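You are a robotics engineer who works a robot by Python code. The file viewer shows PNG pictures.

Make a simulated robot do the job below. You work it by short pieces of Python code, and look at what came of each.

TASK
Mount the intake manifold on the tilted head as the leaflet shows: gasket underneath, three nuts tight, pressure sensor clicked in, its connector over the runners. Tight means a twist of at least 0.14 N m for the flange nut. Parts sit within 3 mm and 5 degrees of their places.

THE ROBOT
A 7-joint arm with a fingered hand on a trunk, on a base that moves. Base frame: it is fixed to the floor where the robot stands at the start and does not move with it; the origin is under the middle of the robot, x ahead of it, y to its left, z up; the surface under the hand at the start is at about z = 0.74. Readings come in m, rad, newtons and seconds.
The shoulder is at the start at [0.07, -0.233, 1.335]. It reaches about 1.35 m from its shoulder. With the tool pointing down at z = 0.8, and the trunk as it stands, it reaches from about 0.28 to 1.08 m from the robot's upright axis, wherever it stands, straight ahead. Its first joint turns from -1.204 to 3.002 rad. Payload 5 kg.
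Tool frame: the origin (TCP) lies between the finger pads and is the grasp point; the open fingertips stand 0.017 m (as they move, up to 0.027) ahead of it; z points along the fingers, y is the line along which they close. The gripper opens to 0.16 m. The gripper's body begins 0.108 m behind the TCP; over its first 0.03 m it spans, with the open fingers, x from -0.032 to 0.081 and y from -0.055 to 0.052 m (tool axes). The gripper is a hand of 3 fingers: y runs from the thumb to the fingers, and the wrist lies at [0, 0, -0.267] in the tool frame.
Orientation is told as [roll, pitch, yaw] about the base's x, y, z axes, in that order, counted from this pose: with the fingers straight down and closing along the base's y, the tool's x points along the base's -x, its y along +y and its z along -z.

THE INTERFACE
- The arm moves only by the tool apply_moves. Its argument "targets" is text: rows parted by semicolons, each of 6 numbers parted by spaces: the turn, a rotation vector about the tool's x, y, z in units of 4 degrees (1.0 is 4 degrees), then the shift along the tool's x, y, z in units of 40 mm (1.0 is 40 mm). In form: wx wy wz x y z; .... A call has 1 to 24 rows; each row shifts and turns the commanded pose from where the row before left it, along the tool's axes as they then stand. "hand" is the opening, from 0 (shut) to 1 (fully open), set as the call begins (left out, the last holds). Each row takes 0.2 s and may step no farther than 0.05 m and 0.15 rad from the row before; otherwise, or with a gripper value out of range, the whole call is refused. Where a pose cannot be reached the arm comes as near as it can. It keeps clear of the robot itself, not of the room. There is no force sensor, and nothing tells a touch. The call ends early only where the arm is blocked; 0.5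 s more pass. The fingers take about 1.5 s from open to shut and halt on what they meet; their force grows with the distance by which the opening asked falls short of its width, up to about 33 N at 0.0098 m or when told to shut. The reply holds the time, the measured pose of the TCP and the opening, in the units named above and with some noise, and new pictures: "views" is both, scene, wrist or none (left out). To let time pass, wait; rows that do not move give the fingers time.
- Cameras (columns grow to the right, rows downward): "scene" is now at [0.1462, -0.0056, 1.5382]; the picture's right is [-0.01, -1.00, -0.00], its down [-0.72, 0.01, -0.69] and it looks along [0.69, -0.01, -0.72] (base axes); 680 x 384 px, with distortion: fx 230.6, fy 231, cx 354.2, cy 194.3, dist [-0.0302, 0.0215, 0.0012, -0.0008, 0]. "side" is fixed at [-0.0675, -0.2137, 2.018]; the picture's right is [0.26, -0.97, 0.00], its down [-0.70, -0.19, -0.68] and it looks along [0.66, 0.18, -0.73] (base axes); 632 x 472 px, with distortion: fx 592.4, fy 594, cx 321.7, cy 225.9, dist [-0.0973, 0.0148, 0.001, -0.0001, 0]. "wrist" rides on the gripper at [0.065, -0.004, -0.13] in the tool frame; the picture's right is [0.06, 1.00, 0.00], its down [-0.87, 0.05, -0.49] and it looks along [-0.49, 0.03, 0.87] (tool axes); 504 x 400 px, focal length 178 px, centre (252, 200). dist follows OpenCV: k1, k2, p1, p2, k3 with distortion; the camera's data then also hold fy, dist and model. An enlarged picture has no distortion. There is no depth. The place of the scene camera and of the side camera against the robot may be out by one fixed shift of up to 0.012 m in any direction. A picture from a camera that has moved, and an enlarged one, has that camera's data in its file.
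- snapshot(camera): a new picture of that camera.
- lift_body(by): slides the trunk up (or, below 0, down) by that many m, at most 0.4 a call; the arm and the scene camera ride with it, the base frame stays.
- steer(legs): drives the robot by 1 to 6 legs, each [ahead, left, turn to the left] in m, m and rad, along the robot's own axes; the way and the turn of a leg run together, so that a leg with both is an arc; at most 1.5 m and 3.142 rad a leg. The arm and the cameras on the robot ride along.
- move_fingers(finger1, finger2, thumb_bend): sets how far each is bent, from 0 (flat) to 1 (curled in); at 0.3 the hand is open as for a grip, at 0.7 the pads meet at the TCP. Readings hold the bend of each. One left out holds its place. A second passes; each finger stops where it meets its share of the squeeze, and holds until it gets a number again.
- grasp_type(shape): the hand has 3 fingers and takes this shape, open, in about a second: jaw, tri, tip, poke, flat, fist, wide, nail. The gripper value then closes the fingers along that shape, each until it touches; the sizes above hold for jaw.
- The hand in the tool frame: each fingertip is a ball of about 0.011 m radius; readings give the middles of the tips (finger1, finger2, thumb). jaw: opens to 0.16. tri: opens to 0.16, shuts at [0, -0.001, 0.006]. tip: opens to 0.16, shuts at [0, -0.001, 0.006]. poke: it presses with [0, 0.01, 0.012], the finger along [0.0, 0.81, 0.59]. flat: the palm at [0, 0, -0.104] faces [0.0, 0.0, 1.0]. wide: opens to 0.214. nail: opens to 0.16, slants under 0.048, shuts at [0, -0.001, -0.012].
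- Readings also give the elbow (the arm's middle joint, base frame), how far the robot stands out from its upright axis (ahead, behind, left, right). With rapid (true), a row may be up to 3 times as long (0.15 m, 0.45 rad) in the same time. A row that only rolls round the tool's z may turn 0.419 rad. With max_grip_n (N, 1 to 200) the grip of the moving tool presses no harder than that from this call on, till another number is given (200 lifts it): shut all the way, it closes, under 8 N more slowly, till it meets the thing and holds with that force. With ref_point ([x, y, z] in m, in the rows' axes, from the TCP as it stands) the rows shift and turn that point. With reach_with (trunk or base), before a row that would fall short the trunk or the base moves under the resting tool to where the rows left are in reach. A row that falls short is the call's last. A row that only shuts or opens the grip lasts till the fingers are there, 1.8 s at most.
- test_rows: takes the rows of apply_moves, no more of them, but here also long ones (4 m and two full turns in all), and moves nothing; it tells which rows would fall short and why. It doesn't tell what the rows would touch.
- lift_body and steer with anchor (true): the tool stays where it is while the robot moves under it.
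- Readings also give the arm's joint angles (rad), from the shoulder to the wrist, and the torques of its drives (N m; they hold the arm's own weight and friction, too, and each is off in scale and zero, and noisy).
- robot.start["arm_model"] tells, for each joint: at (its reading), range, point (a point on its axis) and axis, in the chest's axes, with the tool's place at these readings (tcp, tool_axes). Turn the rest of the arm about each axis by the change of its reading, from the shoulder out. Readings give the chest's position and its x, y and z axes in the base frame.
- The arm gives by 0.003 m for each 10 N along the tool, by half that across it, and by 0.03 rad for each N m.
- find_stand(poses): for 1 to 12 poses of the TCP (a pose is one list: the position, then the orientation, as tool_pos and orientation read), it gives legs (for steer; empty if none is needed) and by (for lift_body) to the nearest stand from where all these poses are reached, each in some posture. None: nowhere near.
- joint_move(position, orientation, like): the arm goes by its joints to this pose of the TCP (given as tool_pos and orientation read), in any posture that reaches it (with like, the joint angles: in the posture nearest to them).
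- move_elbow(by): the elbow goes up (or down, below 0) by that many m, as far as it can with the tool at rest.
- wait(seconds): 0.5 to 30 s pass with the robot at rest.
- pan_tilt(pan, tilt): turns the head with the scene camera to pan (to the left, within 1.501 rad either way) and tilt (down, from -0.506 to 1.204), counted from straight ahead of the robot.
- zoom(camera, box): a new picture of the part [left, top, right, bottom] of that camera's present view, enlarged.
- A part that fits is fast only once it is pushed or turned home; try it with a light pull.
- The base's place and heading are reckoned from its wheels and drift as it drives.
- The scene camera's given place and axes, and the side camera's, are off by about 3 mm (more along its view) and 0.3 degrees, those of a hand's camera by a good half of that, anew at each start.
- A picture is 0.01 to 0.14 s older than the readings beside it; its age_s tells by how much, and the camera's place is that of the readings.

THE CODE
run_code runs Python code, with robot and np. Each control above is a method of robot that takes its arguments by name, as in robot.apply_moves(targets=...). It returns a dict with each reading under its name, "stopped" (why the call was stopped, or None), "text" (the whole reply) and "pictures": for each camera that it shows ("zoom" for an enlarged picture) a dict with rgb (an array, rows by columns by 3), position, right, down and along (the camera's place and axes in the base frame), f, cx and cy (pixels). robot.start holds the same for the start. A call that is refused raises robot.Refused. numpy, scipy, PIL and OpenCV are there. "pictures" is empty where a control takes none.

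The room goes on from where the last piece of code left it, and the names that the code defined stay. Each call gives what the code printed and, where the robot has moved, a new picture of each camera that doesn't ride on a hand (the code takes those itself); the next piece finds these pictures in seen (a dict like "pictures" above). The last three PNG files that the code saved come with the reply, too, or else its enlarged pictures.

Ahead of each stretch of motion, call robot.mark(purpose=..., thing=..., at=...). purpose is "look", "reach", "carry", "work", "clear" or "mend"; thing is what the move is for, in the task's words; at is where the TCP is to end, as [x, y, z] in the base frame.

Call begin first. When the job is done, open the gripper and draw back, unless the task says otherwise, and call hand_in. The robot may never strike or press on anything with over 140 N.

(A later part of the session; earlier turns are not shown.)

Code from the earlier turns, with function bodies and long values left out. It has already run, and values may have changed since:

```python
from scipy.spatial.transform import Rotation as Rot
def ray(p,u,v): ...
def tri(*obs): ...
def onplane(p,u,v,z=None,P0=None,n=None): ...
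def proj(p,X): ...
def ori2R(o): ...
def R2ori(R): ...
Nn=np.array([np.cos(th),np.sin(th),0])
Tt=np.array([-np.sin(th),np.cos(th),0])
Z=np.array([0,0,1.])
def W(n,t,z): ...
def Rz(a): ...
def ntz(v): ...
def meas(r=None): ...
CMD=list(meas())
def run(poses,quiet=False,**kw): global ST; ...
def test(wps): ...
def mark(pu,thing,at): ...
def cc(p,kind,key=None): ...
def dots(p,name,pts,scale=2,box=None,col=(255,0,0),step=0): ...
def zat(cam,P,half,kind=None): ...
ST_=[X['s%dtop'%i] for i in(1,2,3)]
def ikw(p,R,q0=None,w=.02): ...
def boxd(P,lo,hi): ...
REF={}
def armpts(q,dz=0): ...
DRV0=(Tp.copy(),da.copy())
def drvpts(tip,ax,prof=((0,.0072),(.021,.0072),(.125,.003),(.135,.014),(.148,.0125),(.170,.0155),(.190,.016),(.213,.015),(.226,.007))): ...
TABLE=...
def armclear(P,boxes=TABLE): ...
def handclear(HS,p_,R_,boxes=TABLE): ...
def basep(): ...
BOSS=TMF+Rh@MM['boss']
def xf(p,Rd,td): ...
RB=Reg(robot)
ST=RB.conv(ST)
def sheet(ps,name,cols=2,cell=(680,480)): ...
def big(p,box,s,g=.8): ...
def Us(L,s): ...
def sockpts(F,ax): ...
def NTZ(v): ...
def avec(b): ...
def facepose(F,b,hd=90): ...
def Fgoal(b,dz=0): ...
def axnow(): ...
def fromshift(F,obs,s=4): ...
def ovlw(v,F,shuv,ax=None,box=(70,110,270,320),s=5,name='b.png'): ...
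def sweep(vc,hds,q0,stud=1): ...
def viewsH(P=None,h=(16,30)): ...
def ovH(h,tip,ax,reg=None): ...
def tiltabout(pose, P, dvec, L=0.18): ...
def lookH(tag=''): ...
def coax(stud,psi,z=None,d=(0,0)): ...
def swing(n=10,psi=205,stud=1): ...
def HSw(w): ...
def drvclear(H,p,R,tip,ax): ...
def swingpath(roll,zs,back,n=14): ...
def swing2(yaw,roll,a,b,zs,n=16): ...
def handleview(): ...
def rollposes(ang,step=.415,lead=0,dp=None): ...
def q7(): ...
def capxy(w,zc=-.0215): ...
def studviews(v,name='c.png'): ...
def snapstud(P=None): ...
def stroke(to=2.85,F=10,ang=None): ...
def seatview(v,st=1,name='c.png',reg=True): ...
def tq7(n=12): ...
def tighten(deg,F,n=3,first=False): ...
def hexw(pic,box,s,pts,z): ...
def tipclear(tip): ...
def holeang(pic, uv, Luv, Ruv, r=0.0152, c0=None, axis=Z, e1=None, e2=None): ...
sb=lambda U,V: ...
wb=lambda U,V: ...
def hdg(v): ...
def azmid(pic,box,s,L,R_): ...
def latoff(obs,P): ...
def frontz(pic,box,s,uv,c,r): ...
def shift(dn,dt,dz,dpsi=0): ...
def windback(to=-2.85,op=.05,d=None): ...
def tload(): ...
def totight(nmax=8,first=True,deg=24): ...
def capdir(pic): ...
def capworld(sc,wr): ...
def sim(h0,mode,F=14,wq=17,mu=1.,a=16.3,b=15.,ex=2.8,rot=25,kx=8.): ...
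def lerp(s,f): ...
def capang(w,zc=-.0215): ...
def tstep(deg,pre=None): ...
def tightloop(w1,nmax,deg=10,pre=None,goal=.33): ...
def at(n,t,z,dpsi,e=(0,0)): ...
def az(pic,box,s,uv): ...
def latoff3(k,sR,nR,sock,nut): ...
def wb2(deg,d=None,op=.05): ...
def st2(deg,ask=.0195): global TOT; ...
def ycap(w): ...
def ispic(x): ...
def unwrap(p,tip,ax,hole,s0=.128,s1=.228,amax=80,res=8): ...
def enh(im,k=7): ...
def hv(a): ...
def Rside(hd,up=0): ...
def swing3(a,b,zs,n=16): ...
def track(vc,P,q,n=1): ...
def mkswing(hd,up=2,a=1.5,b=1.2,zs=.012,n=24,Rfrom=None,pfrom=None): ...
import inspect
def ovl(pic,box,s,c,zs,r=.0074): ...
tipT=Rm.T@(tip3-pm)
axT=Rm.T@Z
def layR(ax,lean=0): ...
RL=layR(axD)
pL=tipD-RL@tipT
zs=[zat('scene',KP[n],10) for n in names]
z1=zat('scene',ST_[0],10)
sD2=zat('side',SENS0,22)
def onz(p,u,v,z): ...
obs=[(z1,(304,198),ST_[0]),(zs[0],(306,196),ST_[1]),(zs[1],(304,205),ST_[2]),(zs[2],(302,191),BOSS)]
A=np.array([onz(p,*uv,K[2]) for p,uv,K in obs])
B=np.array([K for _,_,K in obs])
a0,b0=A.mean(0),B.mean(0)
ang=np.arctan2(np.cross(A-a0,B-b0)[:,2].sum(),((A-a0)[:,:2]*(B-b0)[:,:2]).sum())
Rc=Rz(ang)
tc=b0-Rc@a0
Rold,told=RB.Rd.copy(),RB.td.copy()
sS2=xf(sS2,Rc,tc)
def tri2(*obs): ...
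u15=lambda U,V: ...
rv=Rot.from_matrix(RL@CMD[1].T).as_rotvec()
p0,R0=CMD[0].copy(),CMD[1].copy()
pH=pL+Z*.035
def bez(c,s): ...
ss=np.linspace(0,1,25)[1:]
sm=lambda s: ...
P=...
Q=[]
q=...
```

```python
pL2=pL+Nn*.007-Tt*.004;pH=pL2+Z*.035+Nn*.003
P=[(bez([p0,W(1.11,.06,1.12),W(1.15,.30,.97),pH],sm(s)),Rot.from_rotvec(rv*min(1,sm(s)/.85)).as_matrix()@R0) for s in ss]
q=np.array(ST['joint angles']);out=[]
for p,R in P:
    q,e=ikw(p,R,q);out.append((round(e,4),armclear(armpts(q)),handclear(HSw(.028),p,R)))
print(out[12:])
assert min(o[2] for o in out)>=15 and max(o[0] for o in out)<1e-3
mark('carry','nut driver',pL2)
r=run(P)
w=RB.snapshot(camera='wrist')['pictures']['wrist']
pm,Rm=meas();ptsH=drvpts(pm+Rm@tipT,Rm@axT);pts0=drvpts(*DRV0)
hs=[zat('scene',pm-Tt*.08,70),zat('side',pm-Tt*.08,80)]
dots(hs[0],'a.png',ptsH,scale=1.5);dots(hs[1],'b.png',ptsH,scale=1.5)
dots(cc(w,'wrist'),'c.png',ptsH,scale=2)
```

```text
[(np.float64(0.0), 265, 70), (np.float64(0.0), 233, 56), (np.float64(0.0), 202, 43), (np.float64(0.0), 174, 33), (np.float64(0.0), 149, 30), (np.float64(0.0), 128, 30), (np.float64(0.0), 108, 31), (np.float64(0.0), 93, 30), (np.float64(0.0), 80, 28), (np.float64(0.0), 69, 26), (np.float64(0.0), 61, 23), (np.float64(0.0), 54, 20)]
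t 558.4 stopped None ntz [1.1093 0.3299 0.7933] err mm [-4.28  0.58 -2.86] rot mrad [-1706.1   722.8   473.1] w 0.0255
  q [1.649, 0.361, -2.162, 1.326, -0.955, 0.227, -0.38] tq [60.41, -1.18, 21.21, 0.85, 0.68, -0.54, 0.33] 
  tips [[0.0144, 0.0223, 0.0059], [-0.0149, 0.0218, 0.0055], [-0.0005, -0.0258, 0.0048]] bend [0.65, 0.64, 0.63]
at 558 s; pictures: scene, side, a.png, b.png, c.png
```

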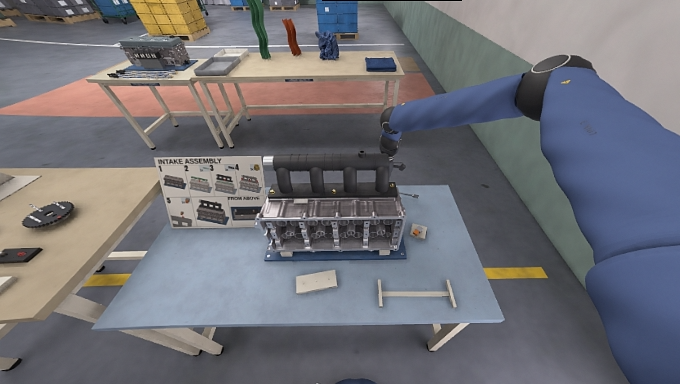

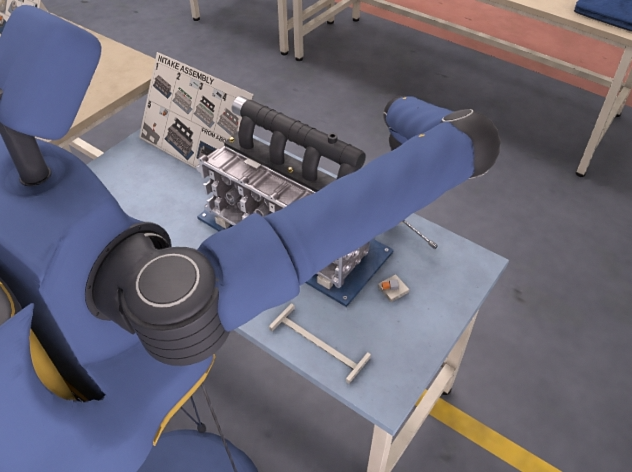

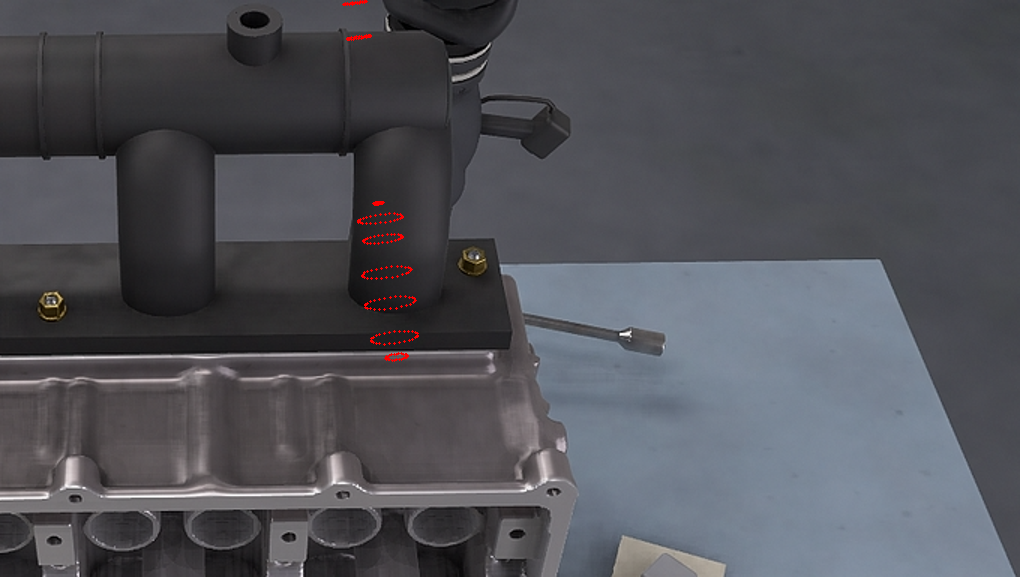

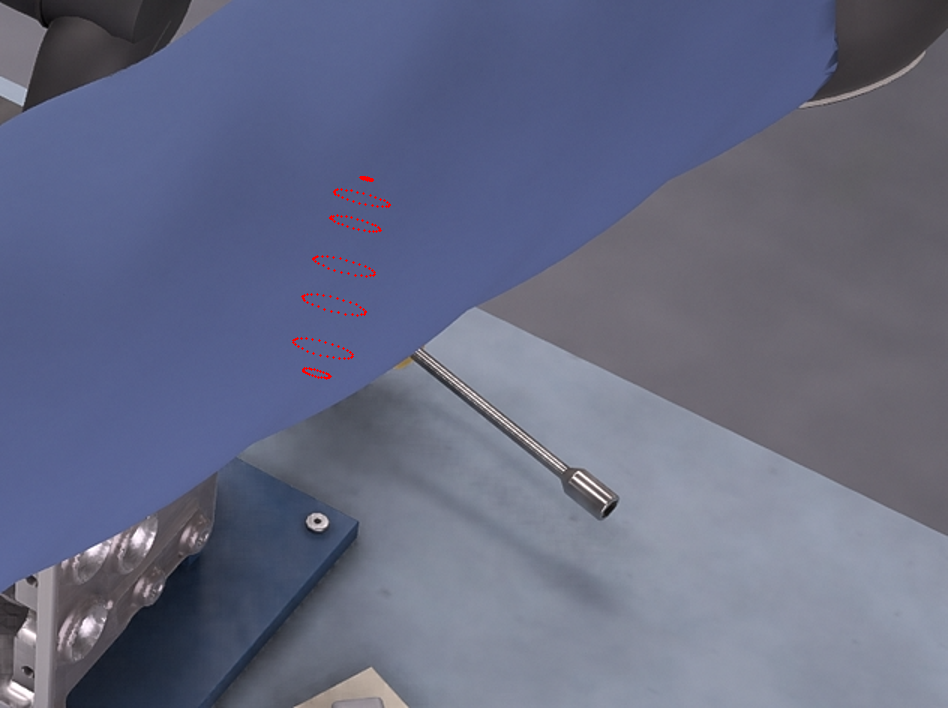

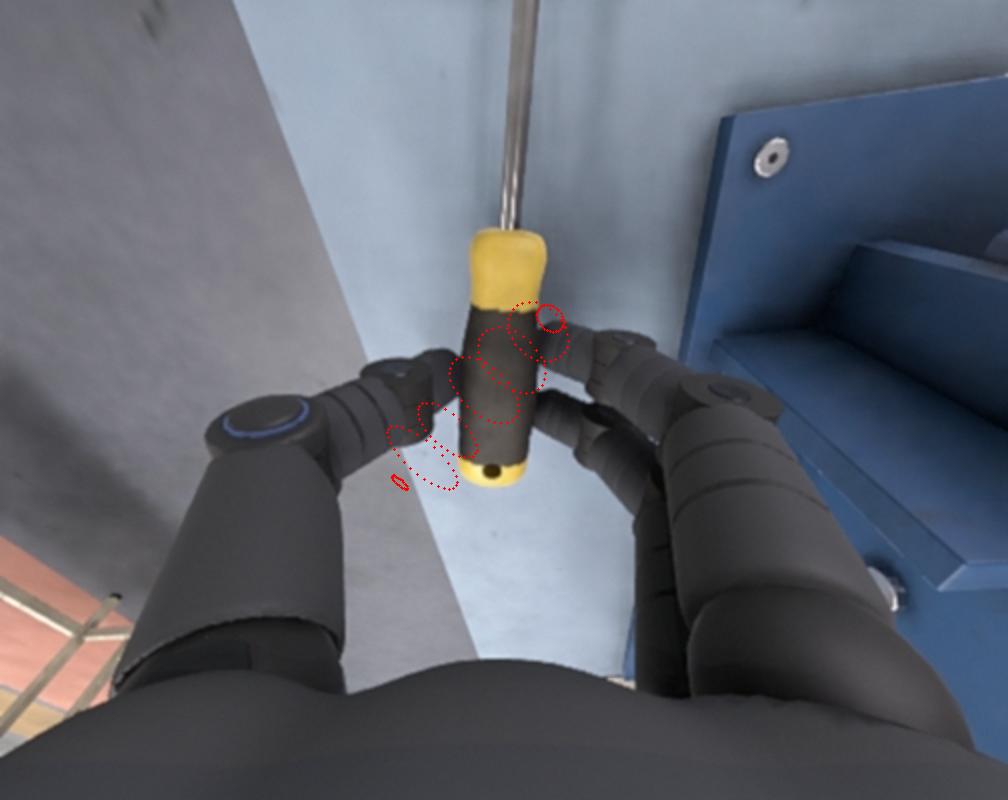

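```python
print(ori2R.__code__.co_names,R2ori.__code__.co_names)
R0=np.diag([-1.,1,-1])
pm,Rm=meas();print(Rot.from_matrix(Rm@CMD[1].T).as_rotvec()*1e3)
import types
used=set()
for n_,f_ in list(globals().items()):
    if isinstance(f_,types.FunctionType): used|={(x) for x in f_.__code__.co_names if x in globals() and not callable(globals()[x]) and not isinstance(globals()[x],types.ModuleType)}
print(sorted(used))
ptsH=drvpts(pm+Rm@tipT,Rm@axT)
dots(hs[0],'a.png',ptsH,scale=1.5);dots(hs[1],'b.png',ptsH,scale=1.5)
X,e=tri2((hs[0],u15(663,344)),(hs[1],u15(609,508)));print(ntz(X),e,ntz(pm+Rm@tipT),ntz(DRV0[0]))
```

```text
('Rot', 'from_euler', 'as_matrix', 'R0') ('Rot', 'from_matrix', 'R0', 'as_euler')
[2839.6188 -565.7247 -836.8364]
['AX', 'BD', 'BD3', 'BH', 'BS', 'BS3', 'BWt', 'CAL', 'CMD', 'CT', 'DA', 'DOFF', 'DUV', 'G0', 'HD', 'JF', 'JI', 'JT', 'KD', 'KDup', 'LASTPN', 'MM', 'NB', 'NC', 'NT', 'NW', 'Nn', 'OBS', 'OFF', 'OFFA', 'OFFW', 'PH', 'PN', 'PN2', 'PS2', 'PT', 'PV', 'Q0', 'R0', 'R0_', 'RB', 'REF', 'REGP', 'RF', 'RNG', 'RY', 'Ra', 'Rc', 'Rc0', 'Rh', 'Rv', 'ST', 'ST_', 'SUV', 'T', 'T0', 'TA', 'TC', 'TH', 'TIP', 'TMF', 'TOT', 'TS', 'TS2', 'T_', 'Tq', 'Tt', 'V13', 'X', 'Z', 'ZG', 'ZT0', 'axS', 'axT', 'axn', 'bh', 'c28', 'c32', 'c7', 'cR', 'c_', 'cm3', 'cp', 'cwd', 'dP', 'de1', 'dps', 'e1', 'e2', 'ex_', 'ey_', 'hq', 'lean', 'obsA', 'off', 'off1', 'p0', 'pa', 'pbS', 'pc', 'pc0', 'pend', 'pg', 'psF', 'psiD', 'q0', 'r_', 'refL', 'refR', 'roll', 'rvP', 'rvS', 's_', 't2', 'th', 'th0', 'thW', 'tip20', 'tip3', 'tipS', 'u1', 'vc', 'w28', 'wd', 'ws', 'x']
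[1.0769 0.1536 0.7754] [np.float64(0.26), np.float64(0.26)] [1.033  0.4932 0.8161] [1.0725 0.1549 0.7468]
at 558 s; pictures: a.png, b.png
```

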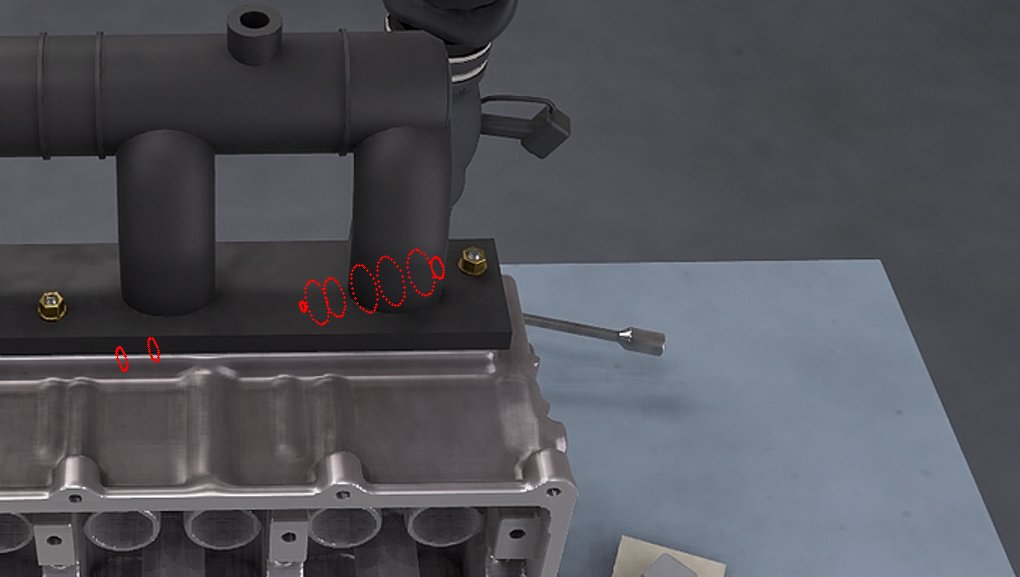

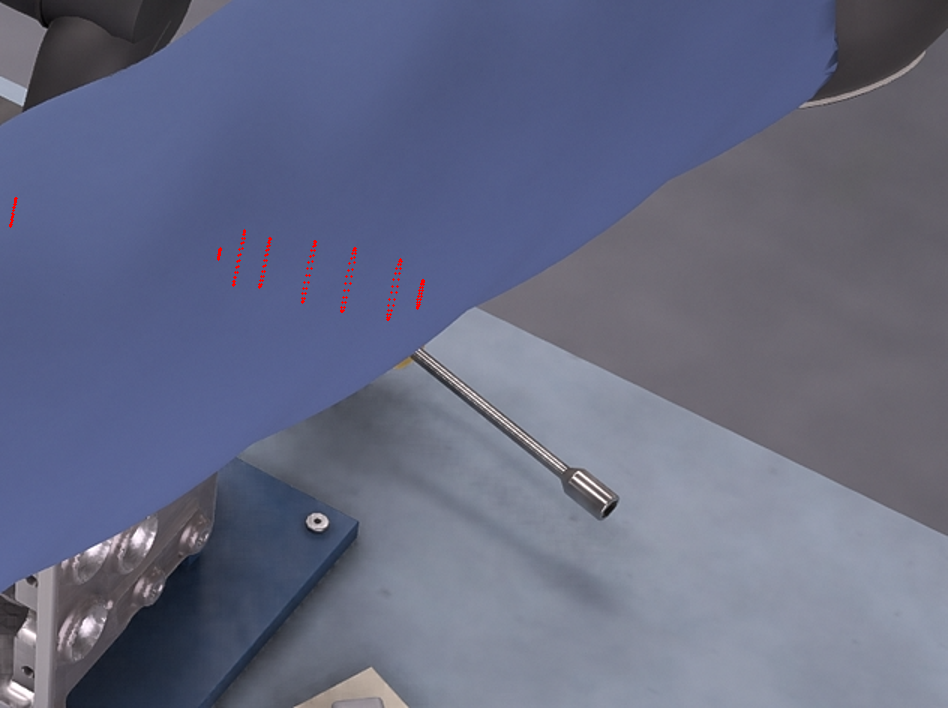

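```python
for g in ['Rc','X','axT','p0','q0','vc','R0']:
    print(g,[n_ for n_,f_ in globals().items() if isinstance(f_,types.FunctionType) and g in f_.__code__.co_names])
R0w=Rot.from_rotvec(-rv).as_matrix()@RL
E=Rot.from_euler('xyz',ST['orientation']).as_matrix()@(R0w@R0w).T
ST['orientation']=list(Rot.from_matrix(E).as_euler('xyz'))
pm,Rm=meas();print(Rot.from_matrix(Rm@CMD[1].T).as_rotvec()*1e3)
print(ntz(pm+Rm@tipT),ntz(X))
ptsH=drvpts(pm+Rm@tipT,Rm@axT)
dots(hs[1],'b.png',ptsH,scale=1.5)
dots(cc(w,'wrist'),'c.png',ptsH,scale=2)
```

```text
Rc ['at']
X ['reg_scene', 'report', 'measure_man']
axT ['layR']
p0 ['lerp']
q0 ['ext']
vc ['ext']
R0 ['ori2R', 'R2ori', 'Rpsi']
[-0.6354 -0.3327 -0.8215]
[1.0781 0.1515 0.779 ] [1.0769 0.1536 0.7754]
at 558 s; pictures: b.png, c.png
```

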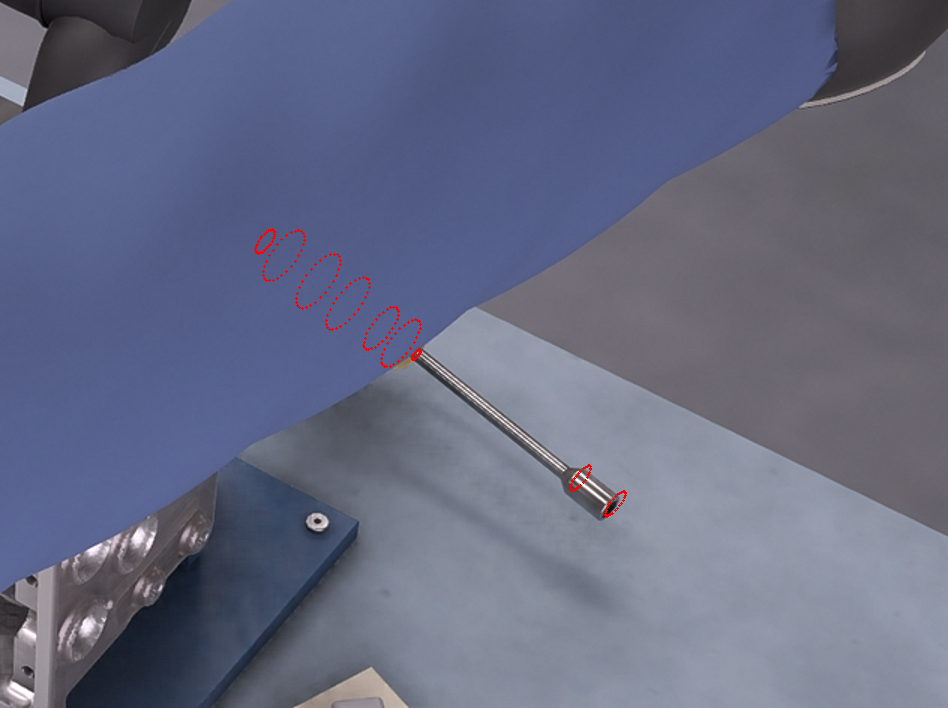

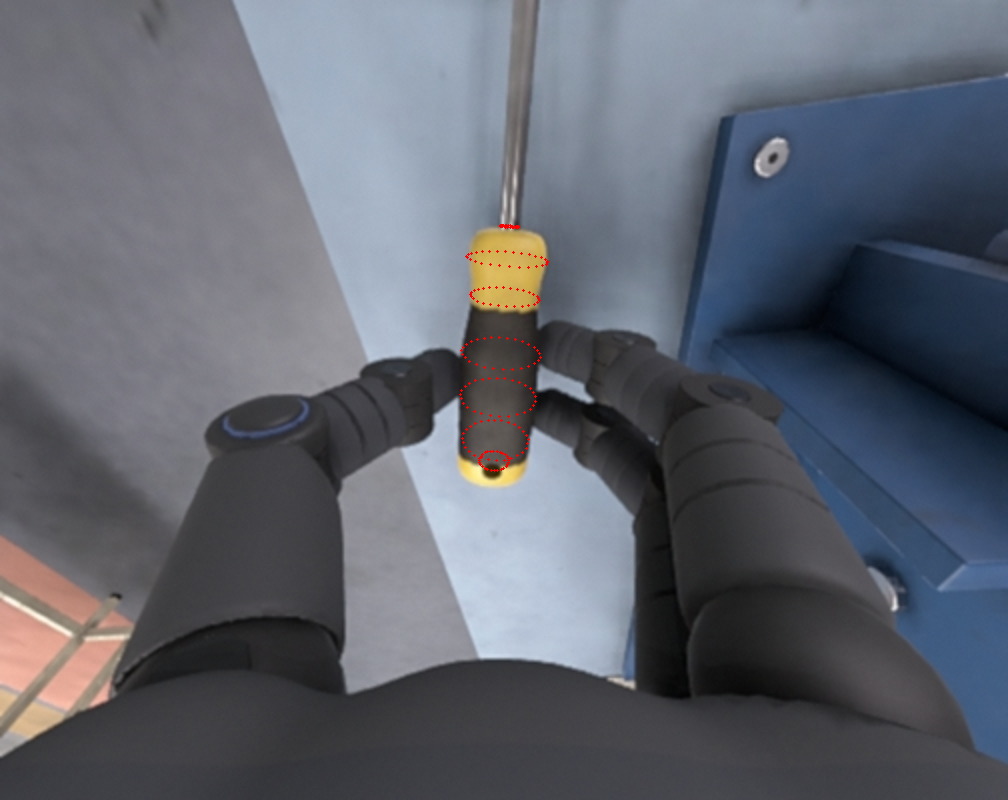

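```python
Rdn=Rot.from_rotvec(CMD[1][:,1]*np.radians(0.8)).as_matrix()@CMD[1]
if (Rdn@tipT)[2]<(CMD[1]@tipT)[2]: Rdn=Rot.from_rotvec(-CMD[1][:,1]*np.radians(0.8)).as_matrix()@CMD[1]
pA=CMD[0].copy()
P=[(pA-Z*z*1e-3-Nn*.002*z/32,Rdn) for z in (7,14,20,25,28,30.5,32,32)]
r=run(P)
pm,Rm=meas()
hs=[zat('scene',DRV0[0]+Tt*.03,25),zat('side',DRV0[0]+Tt*.05,45)]
w=RB.snapshot(camera='wrist')['pictures']['wrist']
dots(hs[0],'a.png',pts0,scale=1.5);dots(hs[1],'b.png',pts0,scale=1.5)
dots(cc(w,'wrist'),'c.png',drvpts(pm+Rm@tipT,Rm@axT),scale=2)
```

```text
t 560.9 stopped None ntz [1.1074 0.3274 0.762 ] err mm [-4.12 -1.89 -2.16] rot mrad [-7.8 -1.3  1.1] w 0.0255
  q [1.621, 0.34, -2.187, 1.299, -0.937, 0.215, -0.382] tq [58.54, 2.04, 19.9, 1.64, 0.31, -0.49, 0.44] 
  tips [[0.0144, 0.0223, 0.0059], [-0.0149, 0.0218, 0.0055], [-0.0005, -0.0258, 0.0048]] bend [0.65, 0.64, 0.63]
at 561 s; pictures: scene, side, a.png, b.png, c.png
```

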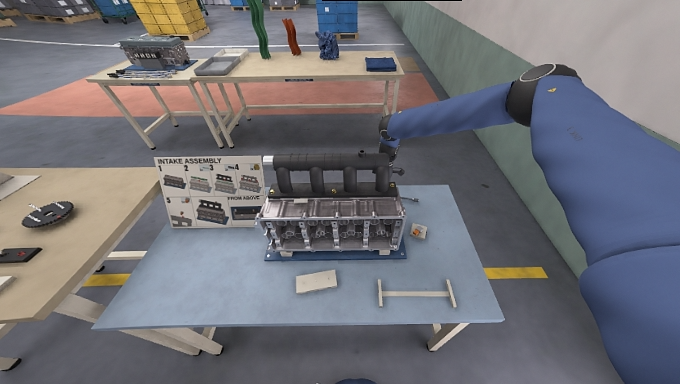

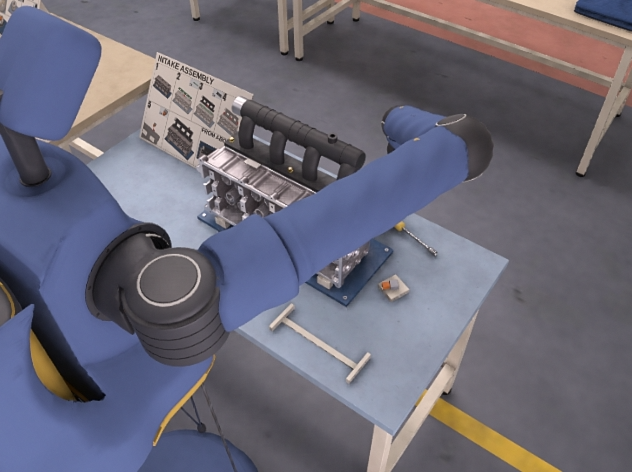

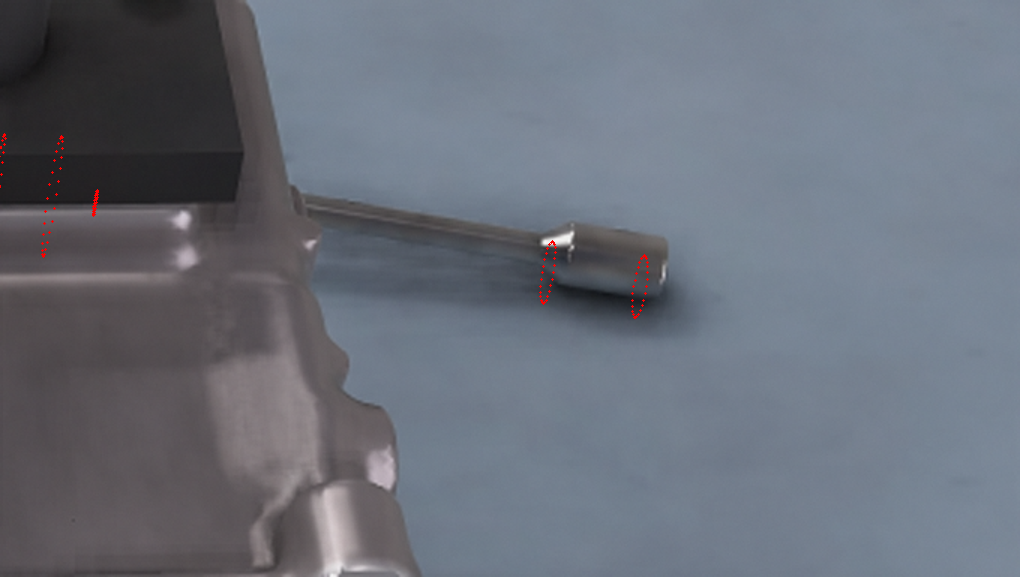

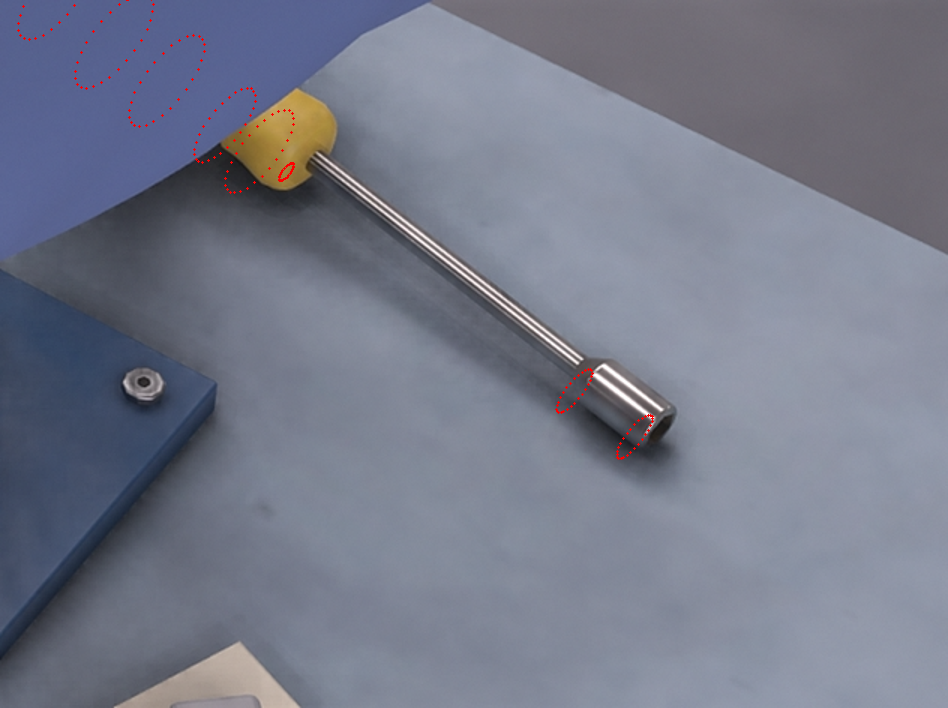

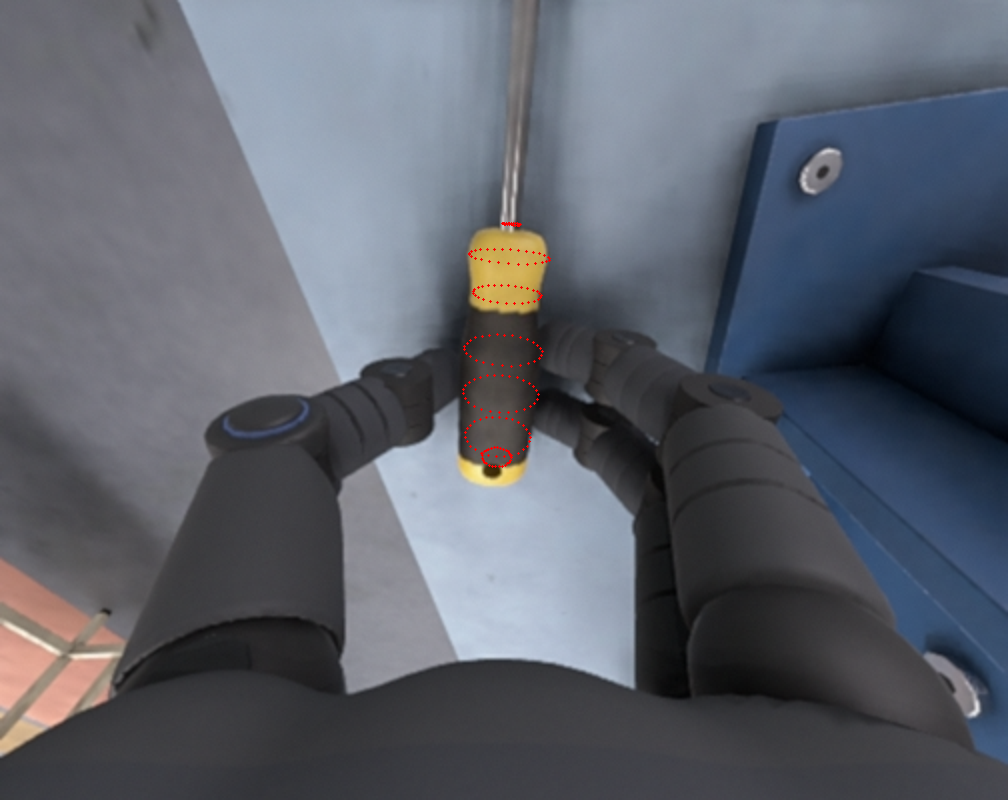

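```python
X1,e=tri2((hs[0],u15(663,268)),(hs[1],u15(660,427)));print(ntz(X1),e,ntz(pm+Rm@tipT))
wc=cc(w,'wrist');u2=lambda U,V:((U+.5)/2-.5,(V+.5)/2-.5)
X2,e=tri2((wc,u2(508,233)),(hs[1],u15(314,157)));print(ntz(X2),e)
a=(X2-X1)/np.linalg.norm(X2-X1);print(np.linalg.norm(X2-X1),hdg(a),np.degrees(np.arcsin(a[2])),ntz(X1+a*.19),ntz(DRV0[0]+DRV0[1]*.19))
```

```text
[1.0756 0.1498 0.7506] [np.float64(0.62), np.float64(0.62)] [1.0766 0.1487 0.7515]
[1.1004 0.2733 0.758 ] [np.float64(0.57), np.float64(0.57)]
0.12621313345105284 78.6412730905294 3.3546671245967454 [1.1129 0.3357 0.7617] [1.1064 0.3415 0.7572]
at 561 s; pictures: none, as the robot has not moved
```

```python
r=run([shift(0,0,-1.8),shift(0,0,-3.3),shift(0,0,-3.3)])
mark('clear','nut driver',CMD[0]+Z*.06)
r=run([(CMD[0],CMD[1])]*2,hand=.048/.16)
hs=[zat('scene',DRV0[0]+Tt*.03,25),zat('side',DRV0[0]+Tt*.05,45)]
w=RB.snapshot(camera='wrist')['pictures']['wrist']
dots(hs[1],'b.png',pts0,scale=1.5)
dots(cc(w,'wrist'),'c.png',pts0,scale=2)
```

```text
t 561.6 stopped None ntz [1.1089 0.3266 0.7601] err mm [-2.62 -2.67 -0.76] rot mrad [-9.6  0.1 -1.9] w 0.0256
  q [1.616, 0.339, -2.189, 1.288, -0.937, 0.218, -0.387] tq [55.64, 1.11, 18.99, 0.69, 0.22, -0.63, 0.29] 
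  tips [[0.0149, 0.0207, 0.0058], [-0.0149, 0.0218, 0.0055], [-0.0005, -0.0258, 0.0048]] bend [0.65, 0.64, 0.63]
t 563.3 stopped None ntz [1.1094 0.3262 0.7602] err mm [-2.18 -3.06 -0.66] rot mrad [-10.5   0.2   2.1] w 0.0489
  q [1.618, 0.337, -2.189, 1.286, -0.939, 0.22, -0.389] tq [54.2, -0.02, 17.16, 1.17, 0.02, -0.29, 0.4] 
  tips [[0.0154, 0.0378, 0.006], [-0.0157, 0.0348, 0.0073], [0.0001, -0.0364, 0.005]] bend [0.57, 0.58, 0.58]
at 563 s; pictures: scene, side, b.png, c.png
```

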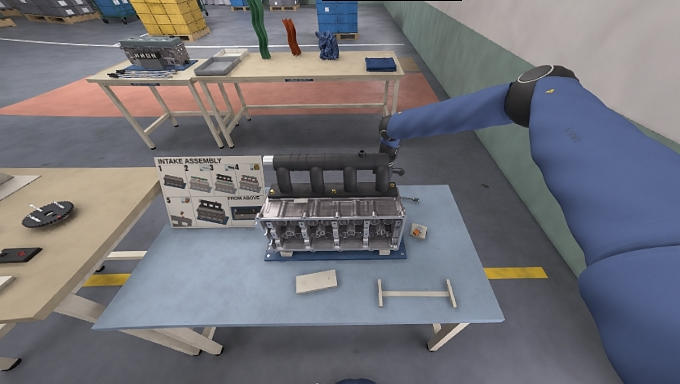

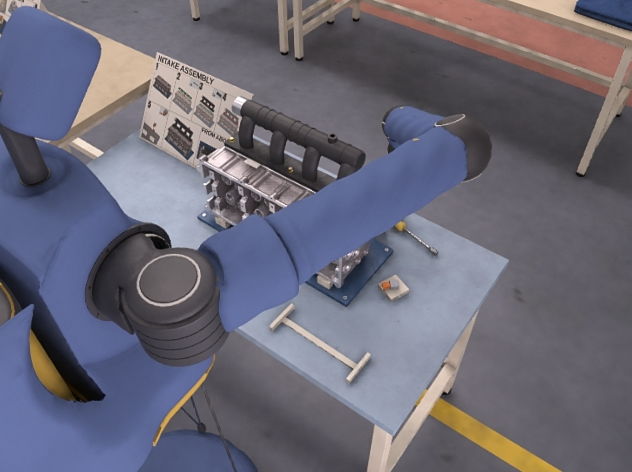

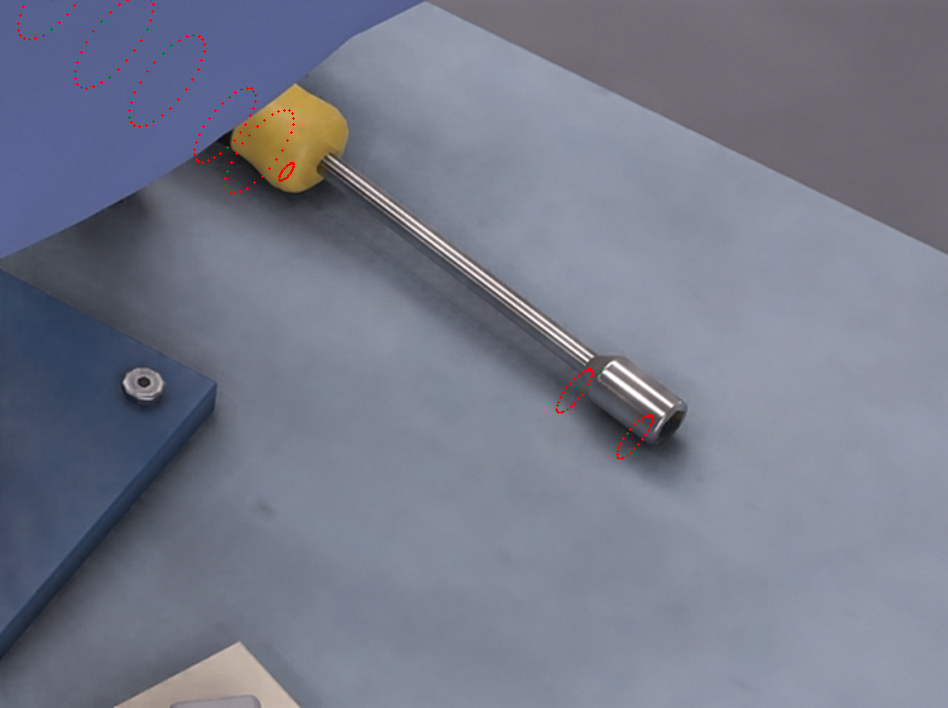

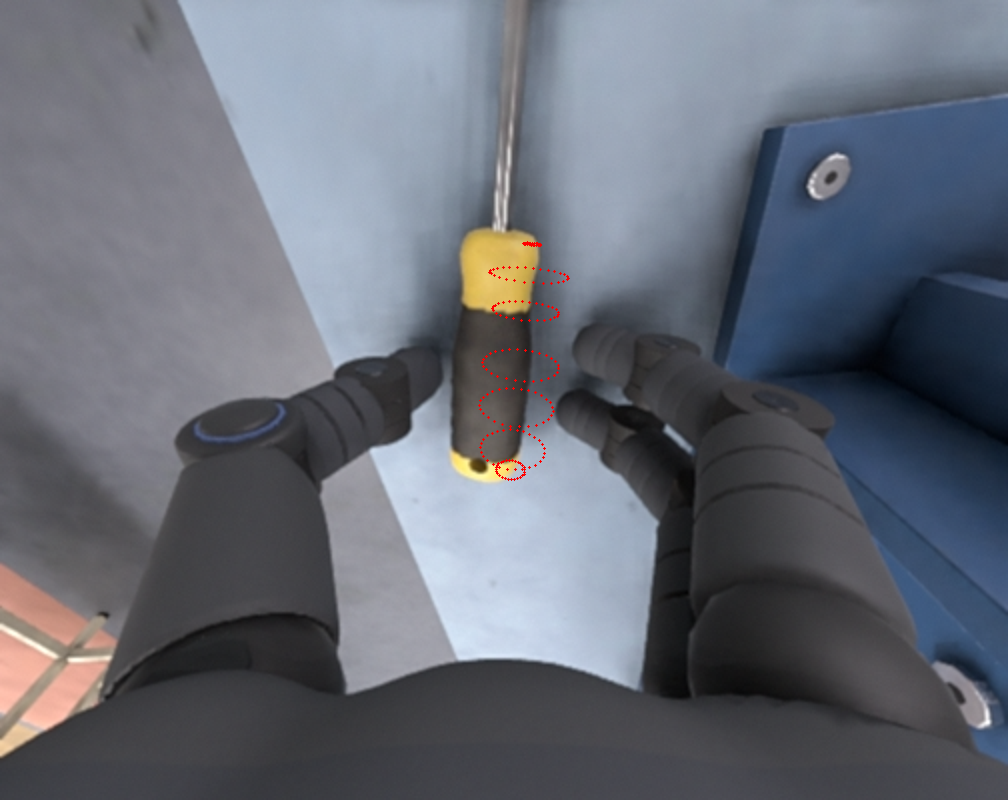

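```python
import types
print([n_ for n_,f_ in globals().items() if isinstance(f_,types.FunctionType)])
for n_ in ['TIP','PN','PN2','PS2','PT','PV','PH','NB','NC','NT','NW','OFF','OFFA','OFFW','LASTPN']:
    v=globals()[n_];print(n_,type(v).__name__,str(v)[:300])
print(list(REF.keys()))
print(robot.start.keys())
```

```text
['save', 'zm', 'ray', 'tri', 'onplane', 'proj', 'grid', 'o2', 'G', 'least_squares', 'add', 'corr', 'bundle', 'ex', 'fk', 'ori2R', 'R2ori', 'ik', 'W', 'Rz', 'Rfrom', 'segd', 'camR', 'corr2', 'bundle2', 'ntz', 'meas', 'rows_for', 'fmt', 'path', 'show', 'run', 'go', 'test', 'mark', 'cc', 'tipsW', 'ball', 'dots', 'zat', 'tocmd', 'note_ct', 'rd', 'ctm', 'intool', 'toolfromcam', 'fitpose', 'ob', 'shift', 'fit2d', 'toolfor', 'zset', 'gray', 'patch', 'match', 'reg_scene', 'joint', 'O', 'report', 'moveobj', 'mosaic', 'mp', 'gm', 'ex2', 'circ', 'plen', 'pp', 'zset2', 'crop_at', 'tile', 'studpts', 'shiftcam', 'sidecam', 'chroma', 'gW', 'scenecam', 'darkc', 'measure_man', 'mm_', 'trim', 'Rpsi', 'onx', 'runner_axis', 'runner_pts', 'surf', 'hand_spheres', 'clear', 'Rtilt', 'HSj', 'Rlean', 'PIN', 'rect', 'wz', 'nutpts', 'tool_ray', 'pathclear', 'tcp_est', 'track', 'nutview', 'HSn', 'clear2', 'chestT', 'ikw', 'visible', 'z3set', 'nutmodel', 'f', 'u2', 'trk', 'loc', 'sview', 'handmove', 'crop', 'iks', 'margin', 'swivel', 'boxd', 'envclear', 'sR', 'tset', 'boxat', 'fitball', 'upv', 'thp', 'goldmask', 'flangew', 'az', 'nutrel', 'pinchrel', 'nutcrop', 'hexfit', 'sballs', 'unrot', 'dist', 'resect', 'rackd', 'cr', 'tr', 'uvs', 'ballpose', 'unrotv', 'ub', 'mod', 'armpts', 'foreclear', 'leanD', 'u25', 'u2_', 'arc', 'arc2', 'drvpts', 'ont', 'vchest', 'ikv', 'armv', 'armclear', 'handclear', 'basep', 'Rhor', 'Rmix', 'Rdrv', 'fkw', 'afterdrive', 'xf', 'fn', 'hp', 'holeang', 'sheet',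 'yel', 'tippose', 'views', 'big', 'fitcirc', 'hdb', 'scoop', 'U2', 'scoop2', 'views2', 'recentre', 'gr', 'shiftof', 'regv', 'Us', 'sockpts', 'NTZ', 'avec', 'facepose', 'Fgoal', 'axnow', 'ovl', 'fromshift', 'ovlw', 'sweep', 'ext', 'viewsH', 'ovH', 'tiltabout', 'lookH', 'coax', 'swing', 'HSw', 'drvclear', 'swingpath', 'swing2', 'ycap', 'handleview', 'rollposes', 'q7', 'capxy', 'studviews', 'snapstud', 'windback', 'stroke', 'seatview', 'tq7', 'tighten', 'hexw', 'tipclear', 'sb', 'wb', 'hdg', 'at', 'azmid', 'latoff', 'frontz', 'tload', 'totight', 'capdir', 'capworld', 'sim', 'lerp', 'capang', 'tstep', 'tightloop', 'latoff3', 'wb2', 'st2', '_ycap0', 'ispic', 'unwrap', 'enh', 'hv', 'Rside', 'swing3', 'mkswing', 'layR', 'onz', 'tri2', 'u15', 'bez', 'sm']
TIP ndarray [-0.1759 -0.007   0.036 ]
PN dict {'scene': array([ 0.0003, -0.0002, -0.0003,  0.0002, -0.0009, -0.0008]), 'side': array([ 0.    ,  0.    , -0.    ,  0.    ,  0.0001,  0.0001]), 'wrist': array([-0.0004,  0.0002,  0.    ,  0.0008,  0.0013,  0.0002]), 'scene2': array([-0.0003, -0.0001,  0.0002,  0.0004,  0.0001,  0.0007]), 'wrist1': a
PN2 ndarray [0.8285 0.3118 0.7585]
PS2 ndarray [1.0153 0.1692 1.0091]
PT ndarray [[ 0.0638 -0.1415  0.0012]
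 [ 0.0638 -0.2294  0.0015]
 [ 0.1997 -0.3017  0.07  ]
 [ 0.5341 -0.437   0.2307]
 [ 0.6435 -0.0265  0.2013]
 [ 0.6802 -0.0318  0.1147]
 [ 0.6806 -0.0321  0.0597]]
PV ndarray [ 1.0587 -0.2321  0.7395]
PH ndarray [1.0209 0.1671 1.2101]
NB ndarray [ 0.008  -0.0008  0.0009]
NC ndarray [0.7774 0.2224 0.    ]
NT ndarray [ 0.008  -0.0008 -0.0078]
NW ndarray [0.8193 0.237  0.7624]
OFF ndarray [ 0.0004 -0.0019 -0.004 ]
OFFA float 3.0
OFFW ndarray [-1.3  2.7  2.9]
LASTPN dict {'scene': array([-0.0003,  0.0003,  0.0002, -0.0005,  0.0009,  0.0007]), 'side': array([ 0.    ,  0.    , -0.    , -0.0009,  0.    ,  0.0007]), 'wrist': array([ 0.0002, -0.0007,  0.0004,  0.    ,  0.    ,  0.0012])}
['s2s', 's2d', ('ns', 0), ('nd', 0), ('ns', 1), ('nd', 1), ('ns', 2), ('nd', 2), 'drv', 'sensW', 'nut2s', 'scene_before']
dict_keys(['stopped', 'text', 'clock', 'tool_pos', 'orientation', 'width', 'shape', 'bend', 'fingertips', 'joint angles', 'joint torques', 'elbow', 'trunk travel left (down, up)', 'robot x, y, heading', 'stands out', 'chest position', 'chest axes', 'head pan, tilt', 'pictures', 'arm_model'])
at 563 s; pictures: none, as the robot has not moved
```

```python
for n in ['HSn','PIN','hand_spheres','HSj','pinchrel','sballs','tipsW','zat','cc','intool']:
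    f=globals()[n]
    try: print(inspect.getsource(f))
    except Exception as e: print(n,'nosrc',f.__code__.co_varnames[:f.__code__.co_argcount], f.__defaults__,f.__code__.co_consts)
SENS=W(.899,.19,.763)
sS3=zat('scene',SENS,9);sD3=zat('side',SENS,14)
print(sS3['f'],sD3['f'])
sheet([big(sS3,(190,60,490,330),3.3),big(sD3,(130,80,500,400),2.7)],'b.png',2,(1000,900))
```

```text
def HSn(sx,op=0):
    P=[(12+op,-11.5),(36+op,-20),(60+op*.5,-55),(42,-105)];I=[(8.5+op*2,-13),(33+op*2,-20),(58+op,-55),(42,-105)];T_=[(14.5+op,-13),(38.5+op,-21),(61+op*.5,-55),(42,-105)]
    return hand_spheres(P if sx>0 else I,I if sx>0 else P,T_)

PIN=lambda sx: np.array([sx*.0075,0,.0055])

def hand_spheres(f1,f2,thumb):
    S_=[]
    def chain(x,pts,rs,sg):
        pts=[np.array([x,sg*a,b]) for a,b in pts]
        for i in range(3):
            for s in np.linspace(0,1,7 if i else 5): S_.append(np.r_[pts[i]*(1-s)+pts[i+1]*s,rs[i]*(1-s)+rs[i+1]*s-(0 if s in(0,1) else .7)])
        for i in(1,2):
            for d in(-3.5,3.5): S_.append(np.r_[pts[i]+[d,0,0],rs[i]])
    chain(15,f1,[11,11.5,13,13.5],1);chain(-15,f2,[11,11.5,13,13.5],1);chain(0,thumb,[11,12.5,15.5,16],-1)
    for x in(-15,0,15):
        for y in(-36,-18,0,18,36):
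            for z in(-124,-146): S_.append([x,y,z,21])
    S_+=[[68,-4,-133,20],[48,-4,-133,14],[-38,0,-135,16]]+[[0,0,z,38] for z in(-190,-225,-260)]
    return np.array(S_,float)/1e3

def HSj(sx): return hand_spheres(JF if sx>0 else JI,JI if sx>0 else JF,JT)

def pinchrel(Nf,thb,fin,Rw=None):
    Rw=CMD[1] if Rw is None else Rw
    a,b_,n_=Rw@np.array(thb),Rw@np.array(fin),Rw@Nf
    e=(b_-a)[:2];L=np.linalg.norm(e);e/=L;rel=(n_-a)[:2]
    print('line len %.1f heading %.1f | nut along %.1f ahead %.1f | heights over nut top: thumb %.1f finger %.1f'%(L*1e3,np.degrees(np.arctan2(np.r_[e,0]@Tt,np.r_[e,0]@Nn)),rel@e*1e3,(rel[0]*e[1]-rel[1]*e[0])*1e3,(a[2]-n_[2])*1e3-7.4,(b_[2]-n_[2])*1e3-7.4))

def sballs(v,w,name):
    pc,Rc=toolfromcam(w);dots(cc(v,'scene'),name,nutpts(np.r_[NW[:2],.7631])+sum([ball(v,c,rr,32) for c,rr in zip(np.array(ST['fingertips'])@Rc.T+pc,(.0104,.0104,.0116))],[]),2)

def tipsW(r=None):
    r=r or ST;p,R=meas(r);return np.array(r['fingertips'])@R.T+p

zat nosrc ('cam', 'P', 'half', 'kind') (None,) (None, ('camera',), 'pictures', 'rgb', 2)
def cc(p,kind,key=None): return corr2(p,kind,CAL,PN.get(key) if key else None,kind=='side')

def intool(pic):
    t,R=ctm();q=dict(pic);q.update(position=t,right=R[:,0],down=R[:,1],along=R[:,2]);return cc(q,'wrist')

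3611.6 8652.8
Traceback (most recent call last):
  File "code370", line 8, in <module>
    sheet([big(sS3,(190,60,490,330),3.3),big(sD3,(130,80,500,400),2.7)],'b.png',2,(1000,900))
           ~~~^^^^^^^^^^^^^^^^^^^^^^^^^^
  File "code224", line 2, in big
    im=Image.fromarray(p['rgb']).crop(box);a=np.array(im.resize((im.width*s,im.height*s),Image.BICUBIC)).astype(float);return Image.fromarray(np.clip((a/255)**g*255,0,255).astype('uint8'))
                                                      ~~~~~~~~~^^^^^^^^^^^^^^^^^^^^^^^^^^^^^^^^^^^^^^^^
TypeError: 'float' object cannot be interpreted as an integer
at 563 s; pictures: 1412_zoom.png, 1414_zoom.png
```

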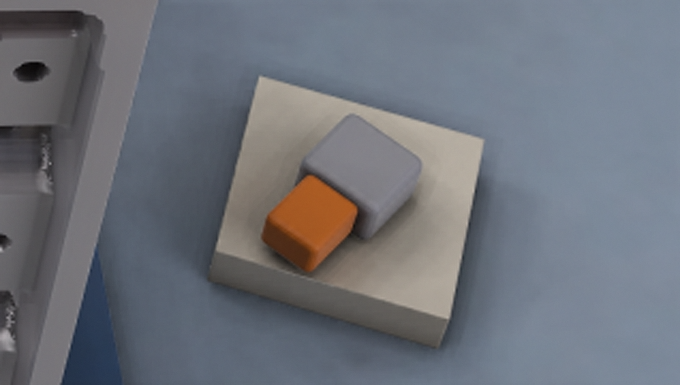

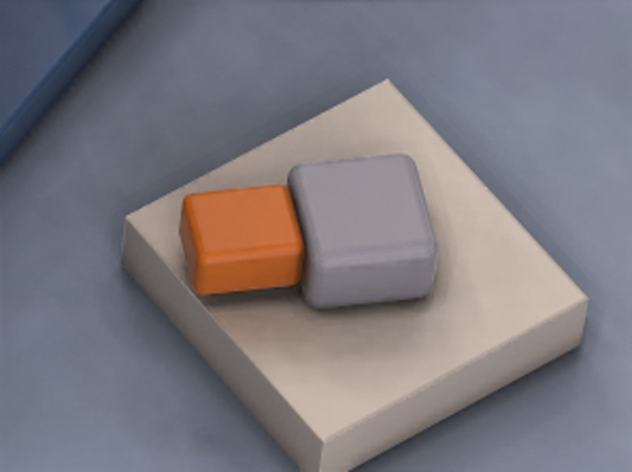

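```python
import cv2
from scipy.optimize import least_squares as lsq
def projv(p,Xs):
    d=np.asarray(Xs)-np.array(p['position']);z=d@np.array(p['along']);return np.c_[p['cx']+p['f']*(d@np.array(p['right']))/z,p['cy']+p['f']*(d@np.array(p['down']))/z]
print(projv(sS3,[SENS]),proj(sS3,SENS))
_d=np.random.RandomState(0).randn(400,3);SPH=_d/np.linalg.norm(_d,axis=1)[:,None]
def rbox(c,R,h,r):
    cs=np.array([[a,b,d] for a in(-1,1) for b in(-1,1) for d in(-1,1)])*(np.array(h)-r)
    return (cs[:,None,:]+r*SPH[None]).reshape(-1,3)@R.T+c
def hull(p,Xs): return cv2.convexHull(projv(p,Xs).astype(np.float32))
def omask(p):
    a=cv2.GaussianBlur(p['rgb'],(0,0),.7).astype(float);m=((a[...,0]-a[...,2])/(a.sum(2)+20)>.2).astype('uint8');return m
def ocont(p):
    cs,_=cv2.findContours(omask(p),cv2.RETR_EXTERNAL,cv2.CHAIN_APPROX_NONE);return max(cs,key=len)[:,0].astype(float)
def sd(h,pts): return np.array([cv2.pointPolygonTest(h,(float(u),float(v)),True) for u,v in pts])
sheet([big(sS3,(240,90,440,290),5),big(sD3,(160,130,460,330),3)],'b.png',2,(1000,1000))
```

```text
[[339.4478 192.5802]] [339.4478 192.5802]
at 563 s; pictures: b.png
```

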